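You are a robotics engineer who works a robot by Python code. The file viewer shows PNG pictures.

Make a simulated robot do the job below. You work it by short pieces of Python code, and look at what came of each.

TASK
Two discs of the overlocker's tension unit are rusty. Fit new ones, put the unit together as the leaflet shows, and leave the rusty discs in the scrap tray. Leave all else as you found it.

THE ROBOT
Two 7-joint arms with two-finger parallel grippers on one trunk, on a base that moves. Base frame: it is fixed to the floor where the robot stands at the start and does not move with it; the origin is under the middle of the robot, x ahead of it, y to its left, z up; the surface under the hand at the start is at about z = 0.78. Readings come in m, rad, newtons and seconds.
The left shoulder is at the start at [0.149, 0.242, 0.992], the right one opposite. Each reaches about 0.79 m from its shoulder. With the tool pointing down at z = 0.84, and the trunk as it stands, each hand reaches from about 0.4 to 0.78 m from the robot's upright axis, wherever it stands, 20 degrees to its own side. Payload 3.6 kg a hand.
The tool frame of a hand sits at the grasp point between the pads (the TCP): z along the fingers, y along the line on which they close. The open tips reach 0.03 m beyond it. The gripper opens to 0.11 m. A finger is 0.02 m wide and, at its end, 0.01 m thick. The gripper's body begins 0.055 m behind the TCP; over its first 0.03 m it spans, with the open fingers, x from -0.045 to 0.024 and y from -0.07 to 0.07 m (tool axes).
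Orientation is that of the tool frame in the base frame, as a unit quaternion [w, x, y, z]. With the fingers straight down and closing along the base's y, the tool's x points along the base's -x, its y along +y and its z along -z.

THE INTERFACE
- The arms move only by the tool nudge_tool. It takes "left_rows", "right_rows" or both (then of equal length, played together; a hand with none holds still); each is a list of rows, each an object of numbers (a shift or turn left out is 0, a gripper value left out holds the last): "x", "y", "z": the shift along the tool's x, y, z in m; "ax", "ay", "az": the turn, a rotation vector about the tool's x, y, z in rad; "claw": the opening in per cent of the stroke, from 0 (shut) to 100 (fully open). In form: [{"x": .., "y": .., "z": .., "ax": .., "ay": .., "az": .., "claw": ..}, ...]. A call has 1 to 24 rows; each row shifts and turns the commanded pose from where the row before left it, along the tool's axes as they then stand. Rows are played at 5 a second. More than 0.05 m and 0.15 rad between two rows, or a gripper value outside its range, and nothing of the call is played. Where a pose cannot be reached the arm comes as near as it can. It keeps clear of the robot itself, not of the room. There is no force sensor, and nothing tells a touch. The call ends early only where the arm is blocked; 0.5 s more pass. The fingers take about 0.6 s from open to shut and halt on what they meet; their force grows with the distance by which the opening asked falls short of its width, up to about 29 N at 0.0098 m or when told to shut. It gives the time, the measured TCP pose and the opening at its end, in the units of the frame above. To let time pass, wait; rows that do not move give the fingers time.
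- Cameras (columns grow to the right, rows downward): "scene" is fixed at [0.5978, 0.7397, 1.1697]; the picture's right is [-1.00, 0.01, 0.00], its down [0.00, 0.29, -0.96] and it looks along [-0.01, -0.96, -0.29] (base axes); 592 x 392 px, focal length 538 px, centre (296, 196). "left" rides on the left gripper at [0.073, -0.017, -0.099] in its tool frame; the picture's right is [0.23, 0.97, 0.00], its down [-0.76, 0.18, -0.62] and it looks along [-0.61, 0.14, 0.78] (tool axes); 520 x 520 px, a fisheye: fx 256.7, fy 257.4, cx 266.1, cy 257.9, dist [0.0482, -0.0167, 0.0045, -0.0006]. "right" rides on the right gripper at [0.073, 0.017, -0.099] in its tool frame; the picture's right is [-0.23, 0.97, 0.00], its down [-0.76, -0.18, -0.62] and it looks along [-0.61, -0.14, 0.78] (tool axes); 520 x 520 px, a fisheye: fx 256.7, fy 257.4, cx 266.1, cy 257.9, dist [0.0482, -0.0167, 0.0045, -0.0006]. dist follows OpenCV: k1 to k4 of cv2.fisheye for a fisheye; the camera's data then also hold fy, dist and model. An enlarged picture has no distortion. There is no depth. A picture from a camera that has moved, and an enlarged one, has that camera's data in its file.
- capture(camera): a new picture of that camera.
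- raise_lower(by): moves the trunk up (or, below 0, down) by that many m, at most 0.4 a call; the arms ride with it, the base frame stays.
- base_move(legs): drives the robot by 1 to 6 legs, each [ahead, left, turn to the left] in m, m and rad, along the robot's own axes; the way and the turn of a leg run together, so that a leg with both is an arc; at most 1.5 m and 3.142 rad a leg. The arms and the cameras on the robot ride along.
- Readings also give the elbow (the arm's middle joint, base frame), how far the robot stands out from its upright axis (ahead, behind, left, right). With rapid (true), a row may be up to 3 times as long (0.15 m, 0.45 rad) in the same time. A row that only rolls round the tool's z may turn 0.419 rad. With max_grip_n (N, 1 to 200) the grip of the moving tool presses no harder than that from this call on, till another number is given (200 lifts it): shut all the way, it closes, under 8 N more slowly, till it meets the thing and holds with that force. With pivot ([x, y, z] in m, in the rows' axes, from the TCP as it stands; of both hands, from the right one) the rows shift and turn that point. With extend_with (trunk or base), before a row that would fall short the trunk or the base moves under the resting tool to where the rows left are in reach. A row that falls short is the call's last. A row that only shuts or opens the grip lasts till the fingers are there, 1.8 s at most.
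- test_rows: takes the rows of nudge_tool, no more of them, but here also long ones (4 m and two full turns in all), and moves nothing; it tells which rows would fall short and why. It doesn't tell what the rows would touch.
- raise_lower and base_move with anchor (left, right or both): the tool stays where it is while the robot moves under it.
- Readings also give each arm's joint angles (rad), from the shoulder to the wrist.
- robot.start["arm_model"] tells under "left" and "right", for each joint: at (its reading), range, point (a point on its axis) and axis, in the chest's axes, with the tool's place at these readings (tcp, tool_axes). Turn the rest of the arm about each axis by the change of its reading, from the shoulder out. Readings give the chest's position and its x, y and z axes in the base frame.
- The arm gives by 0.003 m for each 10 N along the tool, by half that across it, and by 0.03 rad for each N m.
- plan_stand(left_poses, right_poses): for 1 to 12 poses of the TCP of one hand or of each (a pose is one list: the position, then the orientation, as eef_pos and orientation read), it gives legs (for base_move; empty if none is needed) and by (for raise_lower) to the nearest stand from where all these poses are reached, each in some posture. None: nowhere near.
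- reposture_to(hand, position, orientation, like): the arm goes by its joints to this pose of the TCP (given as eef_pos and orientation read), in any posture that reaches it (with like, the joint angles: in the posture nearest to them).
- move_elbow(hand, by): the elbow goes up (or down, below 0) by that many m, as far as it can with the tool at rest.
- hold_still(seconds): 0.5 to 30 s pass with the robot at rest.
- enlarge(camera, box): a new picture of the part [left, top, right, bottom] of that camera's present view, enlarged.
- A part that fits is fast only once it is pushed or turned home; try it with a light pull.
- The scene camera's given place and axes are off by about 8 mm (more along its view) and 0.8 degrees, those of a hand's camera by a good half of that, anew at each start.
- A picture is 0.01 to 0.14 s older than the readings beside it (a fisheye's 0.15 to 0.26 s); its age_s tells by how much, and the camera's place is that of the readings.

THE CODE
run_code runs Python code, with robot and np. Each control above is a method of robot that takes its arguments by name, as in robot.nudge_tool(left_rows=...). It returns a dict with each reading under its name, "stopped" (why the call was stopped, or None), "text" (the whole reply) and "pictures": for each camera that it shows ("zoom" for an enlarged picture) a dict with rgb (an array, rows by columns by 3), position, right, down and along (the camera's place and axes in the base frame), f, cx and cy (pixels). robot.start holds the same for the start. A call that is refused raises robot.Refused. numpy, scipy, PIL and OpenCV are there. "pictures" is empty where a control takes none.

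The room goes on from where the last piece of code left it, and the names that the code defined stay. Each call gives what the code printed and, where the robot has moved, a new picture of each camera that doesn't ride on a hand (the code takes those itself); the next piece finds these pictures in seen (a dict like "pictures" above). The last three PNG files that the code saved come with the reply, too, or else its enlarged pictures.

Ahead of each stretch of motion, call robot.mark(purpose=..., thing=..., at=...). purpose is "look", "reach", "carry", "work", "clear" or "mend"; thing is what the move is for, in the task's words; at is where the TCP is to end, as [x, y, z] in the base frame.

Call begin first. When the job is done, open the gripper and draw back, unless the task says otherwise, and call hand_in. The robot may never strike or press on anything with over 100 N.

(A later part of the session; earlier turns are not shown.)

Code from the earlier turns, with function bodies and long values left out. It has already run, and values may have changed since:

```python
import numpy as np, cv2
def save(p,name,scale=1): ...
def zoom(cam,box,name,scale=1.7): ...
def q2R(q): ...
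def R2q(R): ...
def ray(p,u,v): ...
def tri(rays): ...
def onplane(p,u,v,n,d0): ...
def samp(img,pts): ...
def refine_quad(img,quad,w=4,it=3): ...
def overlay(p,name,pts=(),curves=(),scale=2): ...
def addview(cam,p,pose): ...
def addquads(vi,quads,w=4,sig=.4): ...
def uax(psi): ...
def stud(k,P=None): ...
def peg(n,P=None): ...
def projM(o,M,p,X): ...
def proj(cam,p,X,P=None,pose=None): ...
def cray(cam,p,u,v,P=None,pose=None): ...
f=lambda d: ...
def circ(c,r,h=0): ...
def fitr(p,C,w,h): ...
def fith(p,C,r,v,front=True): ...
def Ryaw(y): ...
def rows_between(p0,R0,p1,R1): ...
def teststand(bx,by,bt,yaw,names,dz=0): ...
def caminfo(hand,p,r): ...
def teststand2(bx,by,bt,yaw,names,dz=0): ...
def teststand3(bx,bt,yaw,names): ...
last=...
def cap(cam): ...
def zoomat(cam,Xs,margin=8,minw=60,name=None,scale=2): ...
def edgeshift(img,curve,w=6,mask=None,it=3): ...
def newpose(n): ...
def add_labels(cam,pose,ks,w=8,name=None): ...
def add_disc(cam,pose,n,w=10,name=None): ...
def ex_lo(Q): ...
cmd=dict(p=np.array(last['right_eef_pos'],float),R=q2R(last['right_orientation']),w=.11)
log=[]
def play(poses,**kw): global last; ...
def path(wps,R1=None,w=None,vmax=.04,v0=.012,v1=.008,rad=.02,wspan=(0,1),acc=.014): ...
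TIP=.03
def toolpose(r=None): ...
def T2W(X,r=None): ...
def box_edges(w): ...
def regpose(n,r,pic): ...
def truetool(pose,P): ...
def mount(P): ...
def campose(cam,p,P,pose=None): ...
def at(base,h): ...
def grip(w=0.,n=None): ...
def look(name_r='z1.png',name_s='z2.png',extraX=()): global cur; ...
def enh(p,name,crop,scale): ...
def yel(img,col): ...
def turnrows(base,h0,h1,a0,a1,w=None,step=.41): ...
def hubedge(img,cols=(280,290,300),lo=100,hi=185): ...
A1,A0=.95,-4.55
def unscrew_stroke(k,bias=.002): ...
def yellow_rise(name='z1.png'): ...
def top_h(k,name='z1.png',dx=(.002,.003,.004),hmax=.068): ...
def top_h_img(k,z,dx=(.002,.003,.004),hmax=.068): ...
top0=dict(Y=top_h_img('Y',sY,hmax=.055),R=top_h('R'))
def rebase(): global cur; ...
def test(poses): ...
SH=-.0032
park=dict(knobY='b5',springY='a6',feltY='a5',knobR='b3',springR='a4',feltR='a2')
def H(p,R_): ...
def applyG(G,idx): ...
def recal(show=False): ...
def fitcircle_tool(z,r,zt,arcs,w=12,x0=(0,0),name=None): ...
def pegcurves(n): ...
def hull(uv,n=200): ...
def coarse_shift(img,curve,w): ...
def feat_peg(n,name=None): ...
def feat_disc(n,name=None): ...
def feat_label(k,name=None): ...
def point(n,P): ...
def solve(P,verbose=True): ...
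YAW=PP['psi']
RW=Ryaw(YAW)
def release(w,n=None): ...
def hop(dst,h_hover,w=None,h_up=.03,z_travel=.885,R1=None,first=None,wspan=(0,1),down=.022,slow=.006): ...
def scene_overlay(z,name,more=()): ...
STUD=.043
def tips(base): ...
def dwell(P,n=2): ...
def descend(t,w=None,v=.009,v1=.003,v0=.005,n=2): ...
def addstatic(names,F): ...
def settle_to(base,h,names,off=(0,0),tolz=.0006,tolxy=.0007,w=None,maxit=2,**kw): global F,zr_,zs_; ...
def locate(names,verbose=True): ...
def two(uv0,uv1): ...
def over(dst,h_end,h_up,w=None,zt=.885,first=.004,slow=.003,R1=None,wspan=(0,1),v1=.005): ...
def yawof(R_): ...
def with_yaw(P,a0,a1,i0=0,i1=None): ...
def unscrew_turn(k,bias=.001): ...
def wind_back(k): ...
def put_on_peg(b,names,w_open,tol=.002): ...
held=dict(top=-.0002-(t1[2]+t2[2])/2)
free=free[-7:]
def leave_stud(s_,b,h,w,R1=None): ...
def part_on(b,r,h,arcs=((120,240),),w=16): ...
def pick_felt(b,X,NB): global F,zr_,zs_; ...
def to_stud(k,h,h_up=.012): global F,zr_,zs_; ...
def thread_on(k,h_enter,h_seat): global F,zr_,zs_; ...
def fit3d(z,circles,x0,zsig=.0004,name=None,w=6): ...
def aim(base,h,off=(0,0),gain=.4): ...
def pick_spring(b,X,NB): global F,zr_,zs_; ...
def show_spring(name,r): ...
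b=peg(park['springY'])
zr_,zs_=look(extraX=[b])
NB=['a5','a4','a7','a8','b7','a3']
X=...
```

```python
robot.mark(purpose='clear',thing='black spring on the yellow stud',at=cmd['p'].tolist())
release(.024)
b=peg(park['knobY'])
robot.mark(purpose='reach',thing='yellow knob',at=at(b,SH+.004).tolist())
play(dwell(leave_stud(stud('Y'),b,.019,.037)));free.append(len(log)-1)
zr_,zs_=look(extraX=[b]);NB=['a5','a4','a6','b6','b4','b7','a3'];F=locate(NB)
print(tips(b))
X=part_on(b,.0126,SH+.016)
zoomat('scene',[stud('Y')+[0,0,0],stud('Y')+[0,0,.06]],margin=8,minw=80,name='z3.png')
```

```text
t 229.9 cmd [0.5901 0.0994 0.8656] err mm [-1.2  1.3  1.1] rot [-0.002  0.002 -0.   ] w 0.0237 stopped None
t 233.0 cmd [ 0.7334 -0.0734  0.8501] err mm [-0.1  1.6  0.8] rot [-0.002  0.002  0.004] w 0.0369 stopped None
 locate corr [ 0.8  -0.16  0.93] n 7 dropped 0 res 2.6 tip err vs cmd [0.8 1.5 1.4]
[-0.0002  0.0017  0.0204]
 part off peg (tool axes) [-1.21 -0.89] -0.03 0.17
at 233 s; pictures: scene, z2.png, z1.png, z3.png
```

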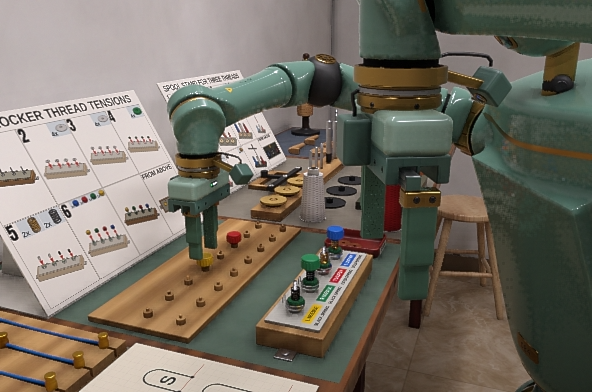

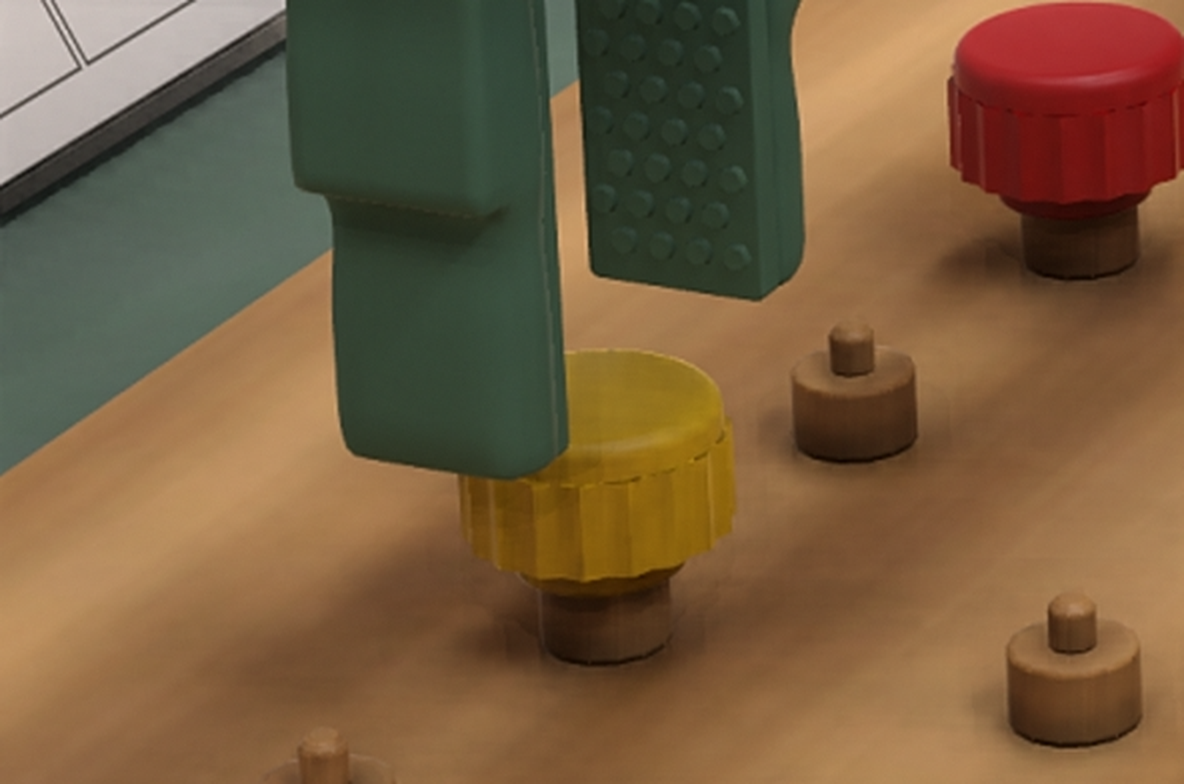

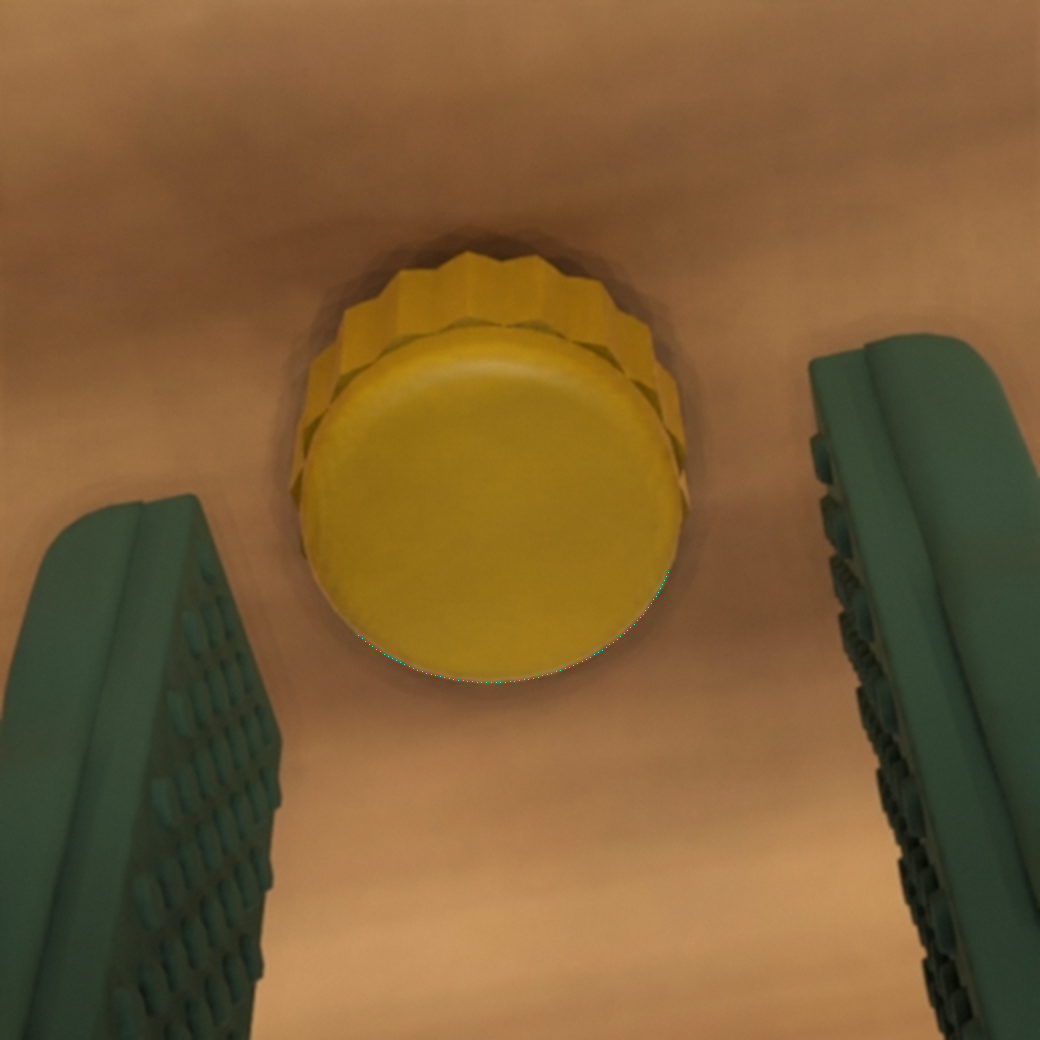

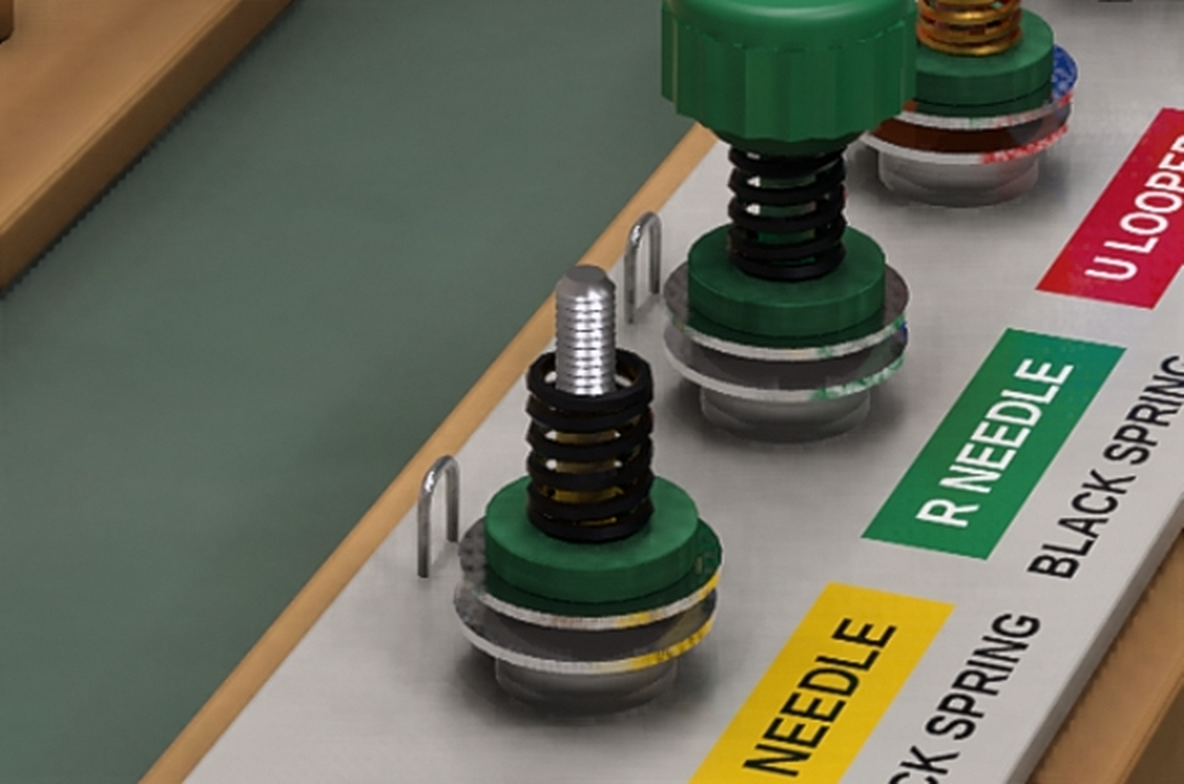

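```python
def pick_knob(b,X,NB):
    global zr_,zs_,F
    descend(aim(X,SH+.0038),n=0)
    grip(0.,200)
    zr_,zs_=look(extraX=[b]);F=locate(NB);t2=tips(X);print(t2)
    assert .0235<last['right_gripper_width']<.028
    dz=t2[2]-SH
    c,g,e=fitcircle_tool(zr_,.0126,TIP+dz-.016,[(125,235)],name='z1.png');print('dz',dz,'fit',c,g,e)
    held.clear();held.update(dz=dz,off=(float(c[0]),float(c[1])))
pick_knob(b,X,NB);print(held)
```

```text
t 234.2 cmd [ 0.7341 -0.0751  0.8307] err mm [ 0.8  0.4 -0.2] rot [-0.002  0.002  0.004] w 0.0369 stopped None
t 234.8 cmd [ 0.7341 -0.0751  0.8307] err mm [ 0.9 -0.4  0.5] rot [-0.002  0.002  0.004] w 0.0254 stopped None
 locate corr [0.14 1.2  0.85] n 6 dropped 1 res 1.6 tip err vs cmd [0.9 1.  1.2]
[-0.0005  0.0008  0.0008]
dz 0.003966376660048973 fit [-0.0002 -0.0002  0.018 ] -0.08 0.17
{'dz': np.float64(0.003966376660048973), 'off': (-0.00016739530990176775, -0.00015821986569012112)}
at 235 s; pictures: scene, z2.png, z1.png
```

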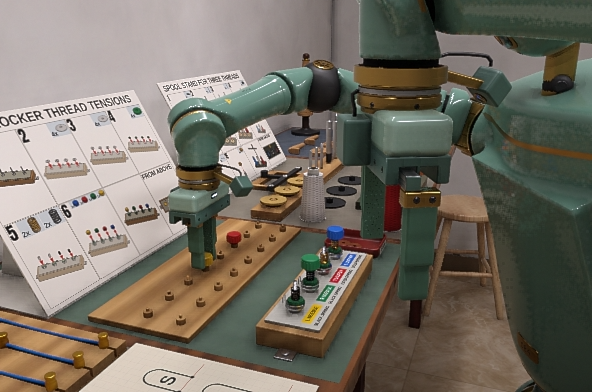

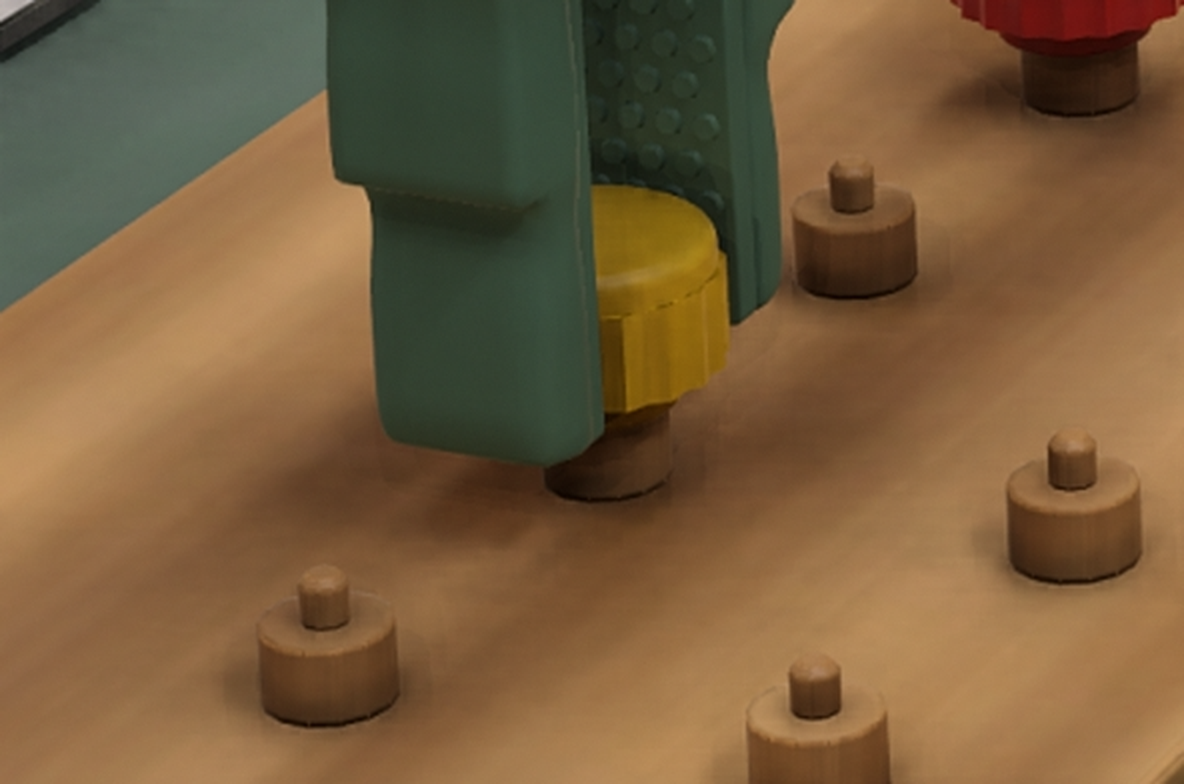

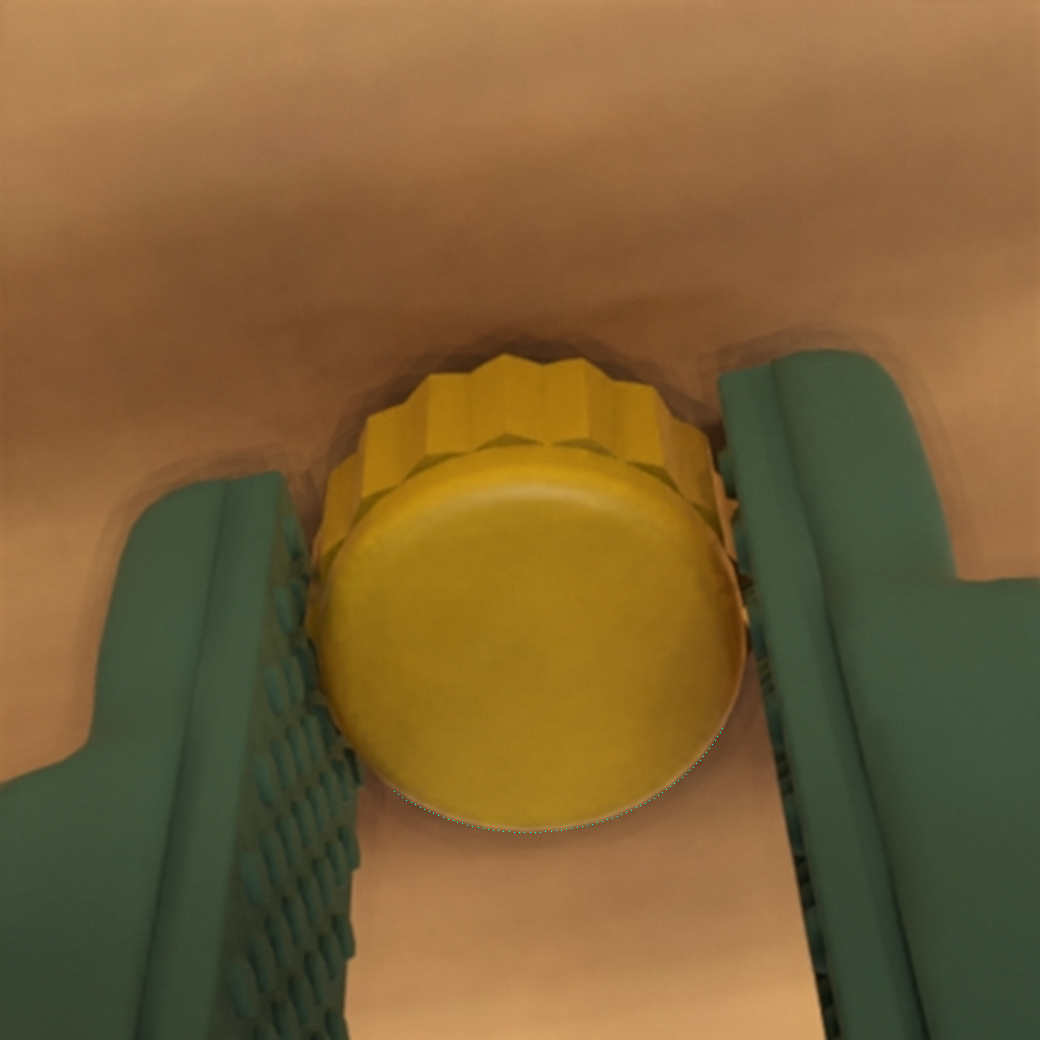

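```python
robot.mark(purpose='carry',thing='yellow knob to the yellow stud',at=at(stud('Y'),.037+held['dz']).tolist())
to_stud('Y',STUD+.003+held['dz'])
c,g,e=fitcircle_tool(zr_,.0126,TIP+held['dz']-.016,[(125,235)],name='z1.png');print(c,g,e)
```

```text
recal [ 0.  -1.1  1.6 -0.4  0.3  0.4]
t 237.9 cmd [0.5893 0.0997 0.8924] err mm [ 1.3 -1.1  1.1] rot [-0.002  0.002  0.004] w 0.0254 stopped None
 locate corr [-0.56  0.49  0.51] n 12 dropped 0 res 0.8 tip err vs cmd [ 0.9 -0.7  1.6]
part off axis [-1.08 -0.29 51.59]
[-0.0011 -0.0003  0.018 ] -0.86 0.47
at 238 s; pictures: scene, z2.png, z1.png
```

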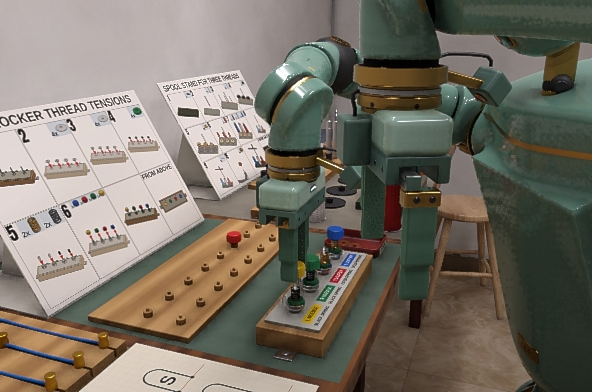

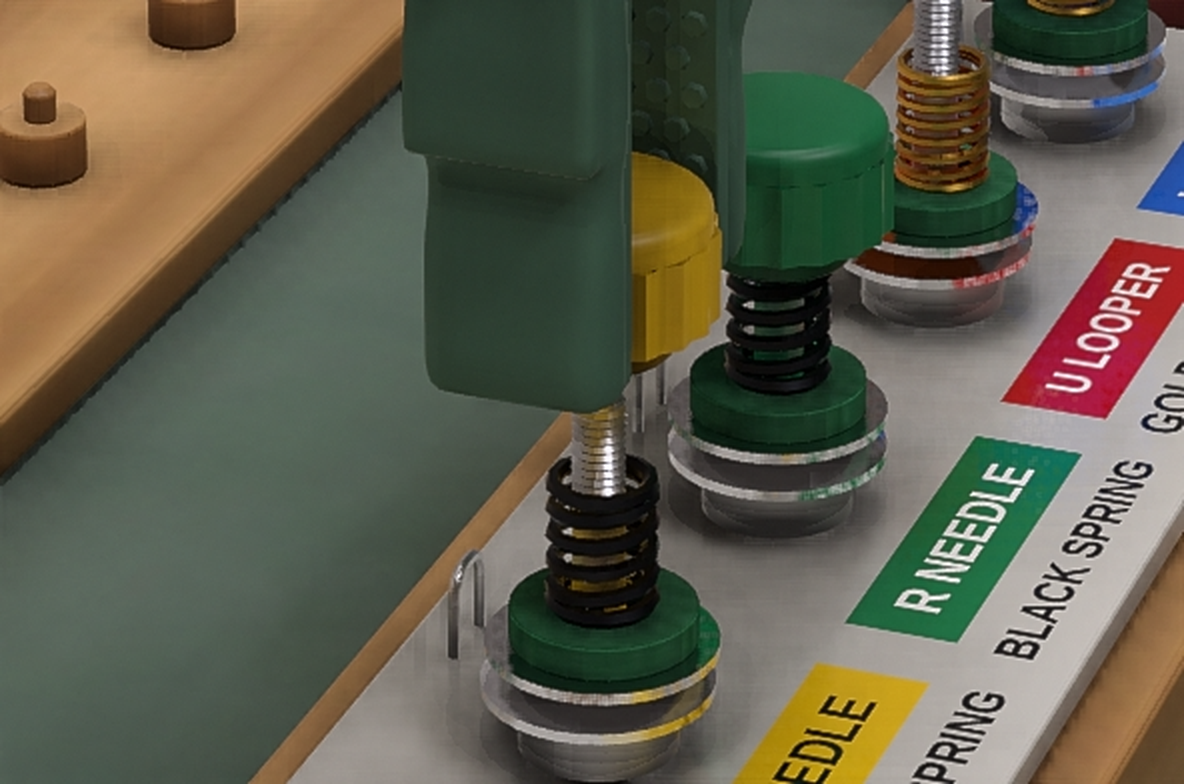

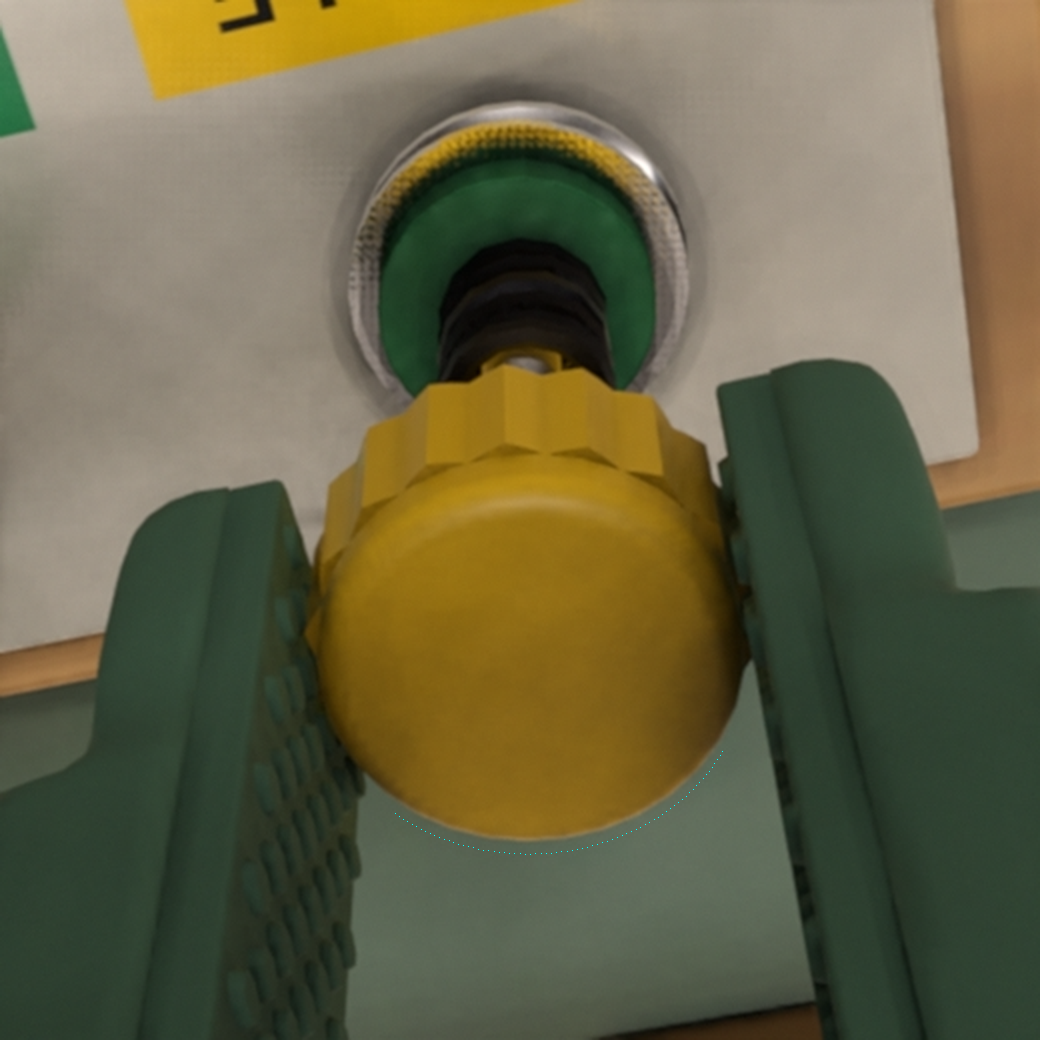

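```python
def knob_on(k,hb=.0365):
    global zr_,zs_,F
    s_=stud(k);t1=aim(s_,hb+held['dz'],held['off'])
    play(dwell(path([t1],RW,None,v0=.0015,v1=.002,acc=.001,vmax=.003),2))
    zr_,zs_=look(extraX=[s_]);F=locate('YG' if k=='Y' else 'RGB');t_=tips(s_)
    print('tips',t_,'hub bottom if no slip',t_[2]-held['dz'],'top over as found',top_h(k,'z3.png',dx=(.003,.004,.005))-top0[k]);return t_
knob_on('Y')
```

```text
t 239.4 cmd [0.5891 0.1001 0.8818] err mm [ 1.1 -0.7  1.2] rot [-0.003 -0.004  0.002] w 0.0254 stopped None
 locate corr [-0.12  0.18  0.4 ] n 8 dropped 0 res 0.7 tip err vs cmd [ 0.9 -0.8  1.2]
tips [-0.0007  0.      0.0405] hub bottom if no slip 0.03654563087200156 top over as found 0.0030500000000000874
at 239 s; pictures: scene, z1.png, z2.png, z3.png
```

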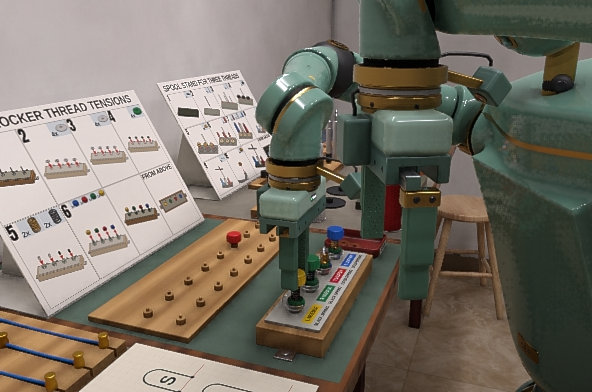

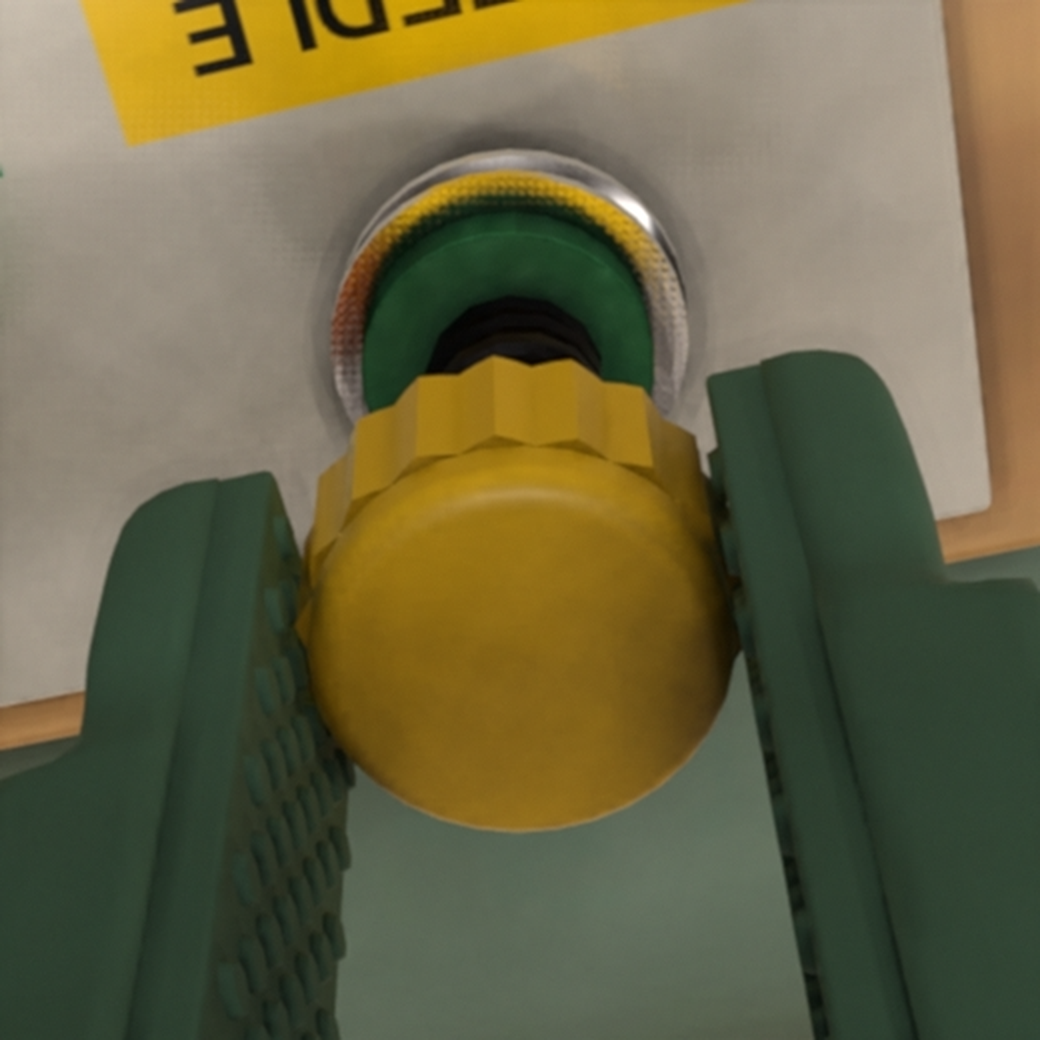

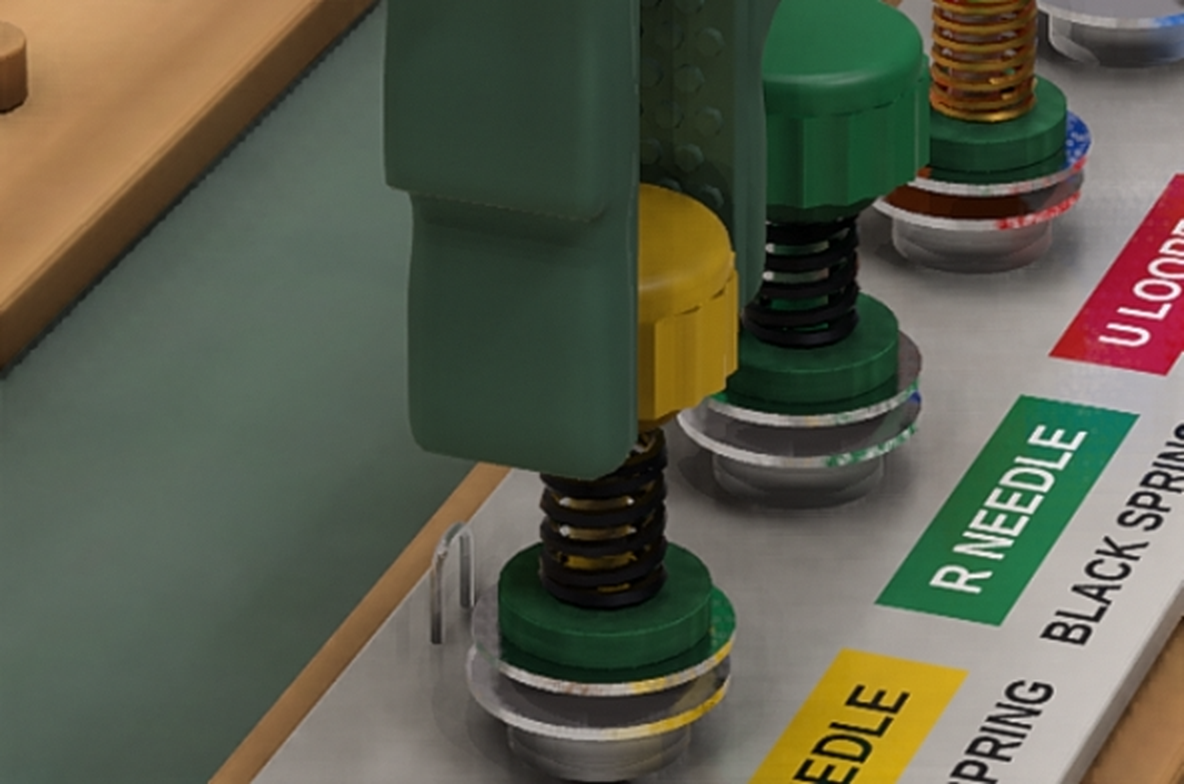

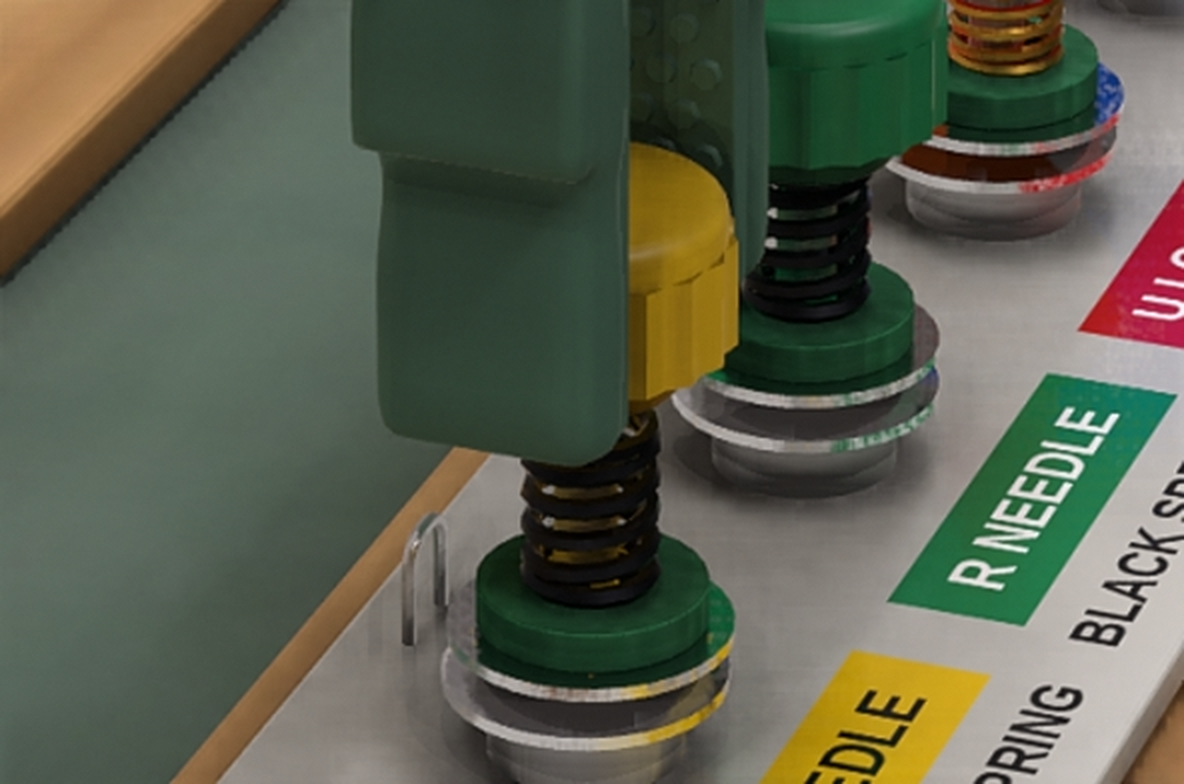

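```python
def roll_to(P1,a0,a1,w=None,step=.41,P0=None):
    P0=cmd['p'].copy() if P0 is None else P0
    n=int(np.ceil(abs(a1-a0)/step))+1;fr=np.r_[.5,np.ones(n-2),.5];f=np.cumsum(fr)/fr.sum()
    return [(P0+(P1-P0)*x,Ryaw(YAW+a0+(a1-a0)*x),w) for x in f]
def top_any(k,name='z3.png'):
    z=zoomat('scene',[stud(k)+[0,0,.0],stud(k)+[0,0,.07]],margin=2,minw=56,name=name)
    return np.round(1000*np.array([top_h_img(k,z,(d,))-top0[k] for d in (-.007,-.005,-.003,-.001,.001,.003,.005,.007)]),2)
print('top before',top_any('Y'))
k='Y';s_=stud(k);axis=np.r_[cmd['p'][:2]-.5*(RW[:,:2]@(tips(s_)[:2]+held['off']))[:2],s_[2]]
robot.mark(purpose='work',thing='screw the yellow knob on',at=at(s_,.037).tolist())
h=cmd['p'][2]-s_[2]-TIP
play(dwell(roll_to(at(axis,h-.002),0,A0),1));screwed={'Y':-A0}
zr_,zs_=look(extraX=[s_]);print('top',top_any('Y'))
print(fitcircle_tool(zr_,.0126,TIP+held['dz']-.016,[(125,235)],name='z1.png',w=7))
```

```text
top before [ 4.15  4.05  8.05  1.25  0.05  0.5   1.4  14.65]
t 242.4 cmd [0.5888 0.1003 0.8798] err mm [ 1.5 -0.1  2. ] rot [ 0.001 -0.004  0.005] w 0.0253 stopped None
top [3.45 3.45 3.4  3.4  3.4  3.4  3.35 3.45]
(array([-0.0004, -0.0002,  0.018 ]), np.float64(-0.21), np.float64(0.21))
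at 242 s; pictures: scene, z2.png, z3.png, z1.png
```

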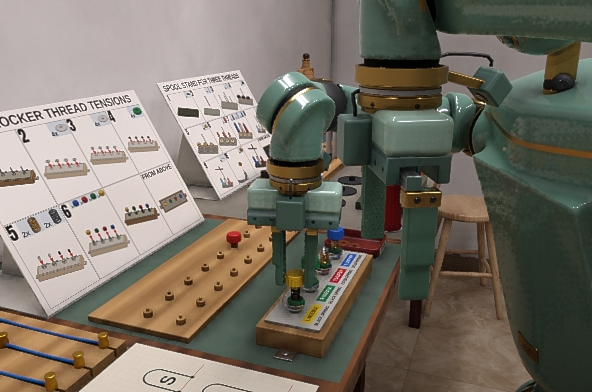

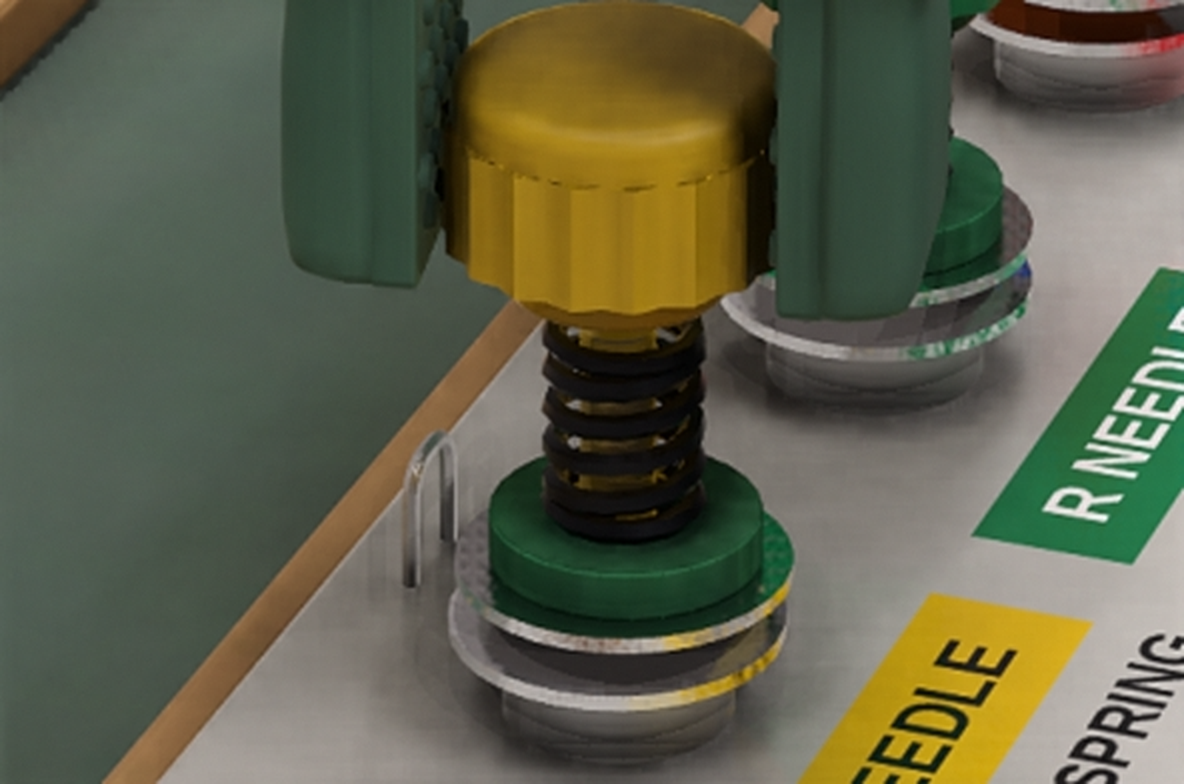

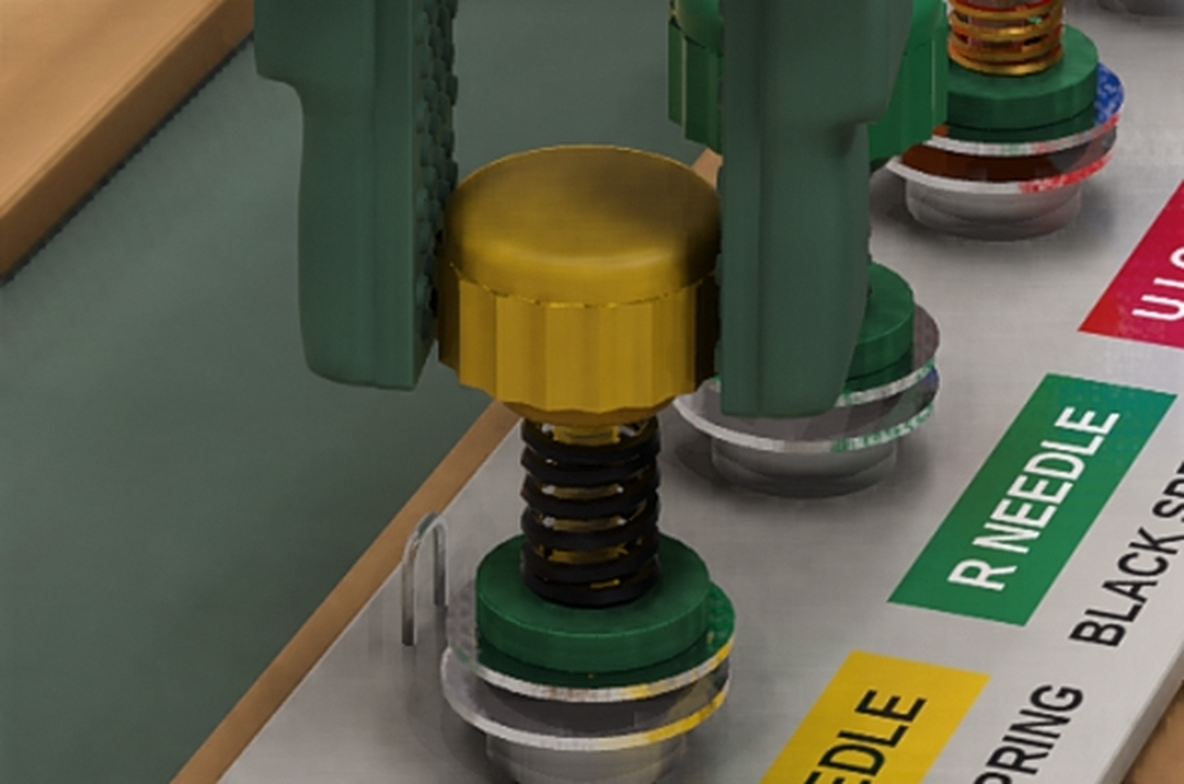

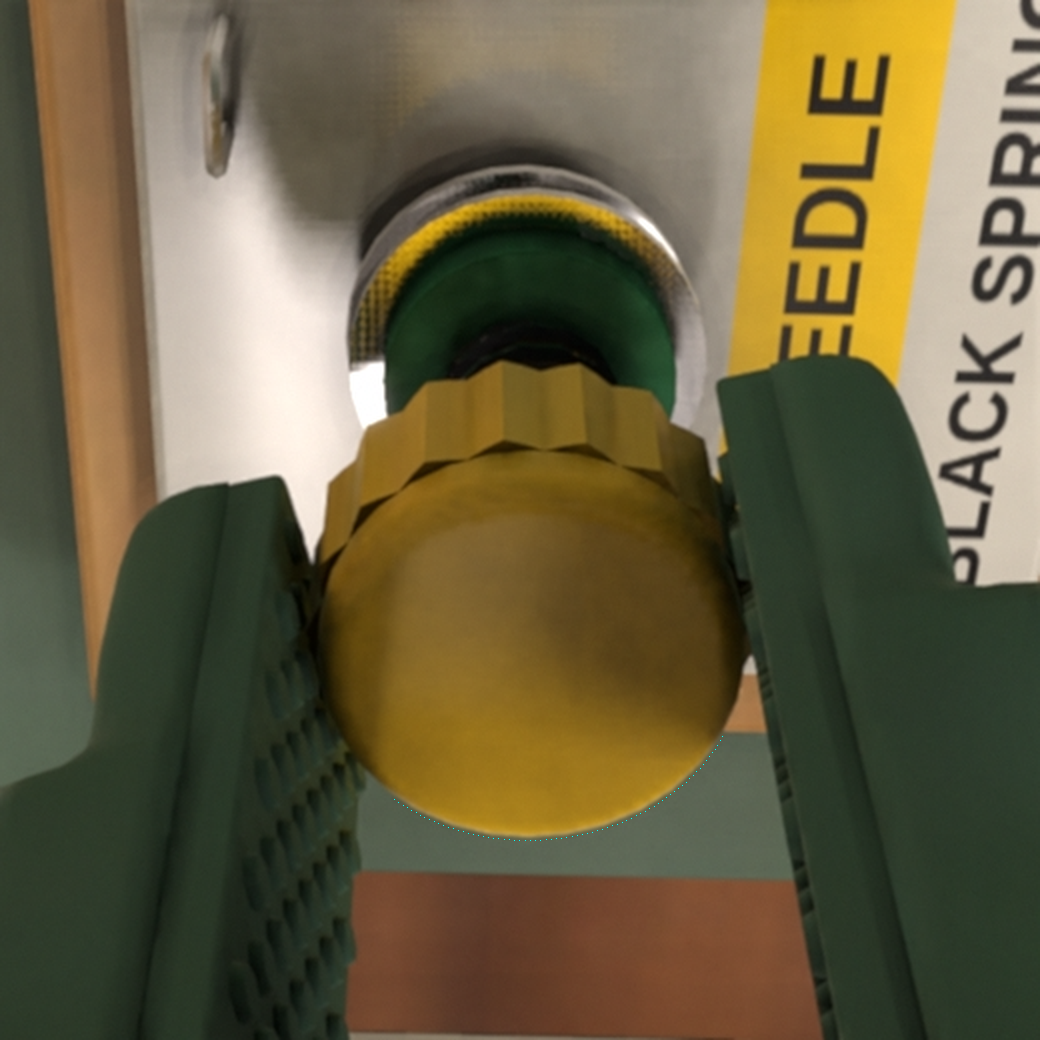

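```python
def rewind(k,rem,a_from=A0):
    s_=stud(k);P1=at(axis,.037+rem-.0005);P0=(cmd['p']+P1)/2
    play([(P0,cmd['R'],.034)]+roll_to(P1,a_from,A1,.034,P0=P0)+[(P1,Ryaw(YAW+A1),0.)])
def stroke(k,a1=A0):
    adv=(A1-a1)/(2*np.pi)*.001
    play(dwell(roll_to(cmd['p']-[0,0,adv+.0005],A1,a1),1));screwed[k]+=A1-a1
    t=top_any(k);print(' turns',round(screwed[k]/2/np.pi,2),'top',t);return np.median(t)/1000
rem=.0034
for i in range(3):
    rewind('Y',rem);r2=stroke('Y')
    ok=.0006<rem-r2<.0011;rem=r2
    if not ok: print('unexpected advance');break
zr_,zs_=look(extraX=[s_])
```

```text
t 246.4 cmd [0.5888 0.1003 0.8824] err mm [ 1.7 -1.5 -2.9] rot [-0.002  0.001 -0.002] w 0.0253 stopped None
t 249.8 cmd [0.5888 0.1003 0.881 ] err mm [ 1.2 -0.4  0.2] rot [ 0.002  0.001 -0.001] w 0.0253 stopped None
 turns 1.6 top [2.65 2.6  2.5  2.5  2.5  2.5  2.5  2.55]
t 254.2 cmd [0.5888 0.1003 0.8815] err mm [ 0.8 -1.  -1.5] rot [0.004 0.001 0.008] w 0.0253 stopped None
t 257.6 cmd [0.5888 0.1003 0.8801] err mm [ 0.1 -1.7 -1.5] rot [-0.002 -0.004 -0.003] w 0.0253 stopped None
 turns 2.47 top [1.75 1.7  1.7  1.65 1.6  1.6  1.65 1.7 ]
t 262.0 cmd [0.5888 0.1003 0.8806] err mm [ 1.1 -0.8 -1.4] rot [-0.001  0.002 -0.   ] w 0.0253 stopped None
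t 265.4 cmd [0.5888 0.1003 0.8793] err mm [ 0.2 -0.4 -2.1] rot [ 0.003  0.003 -0.   ] w 0.0253 stopped None
 turns 3.35 top [0.9  0.85 0.75 0.8  0.75 0.75 0.75 0.8 ]
at 265 s; pictures: scene, z3.png, z1.png, z2.png
```

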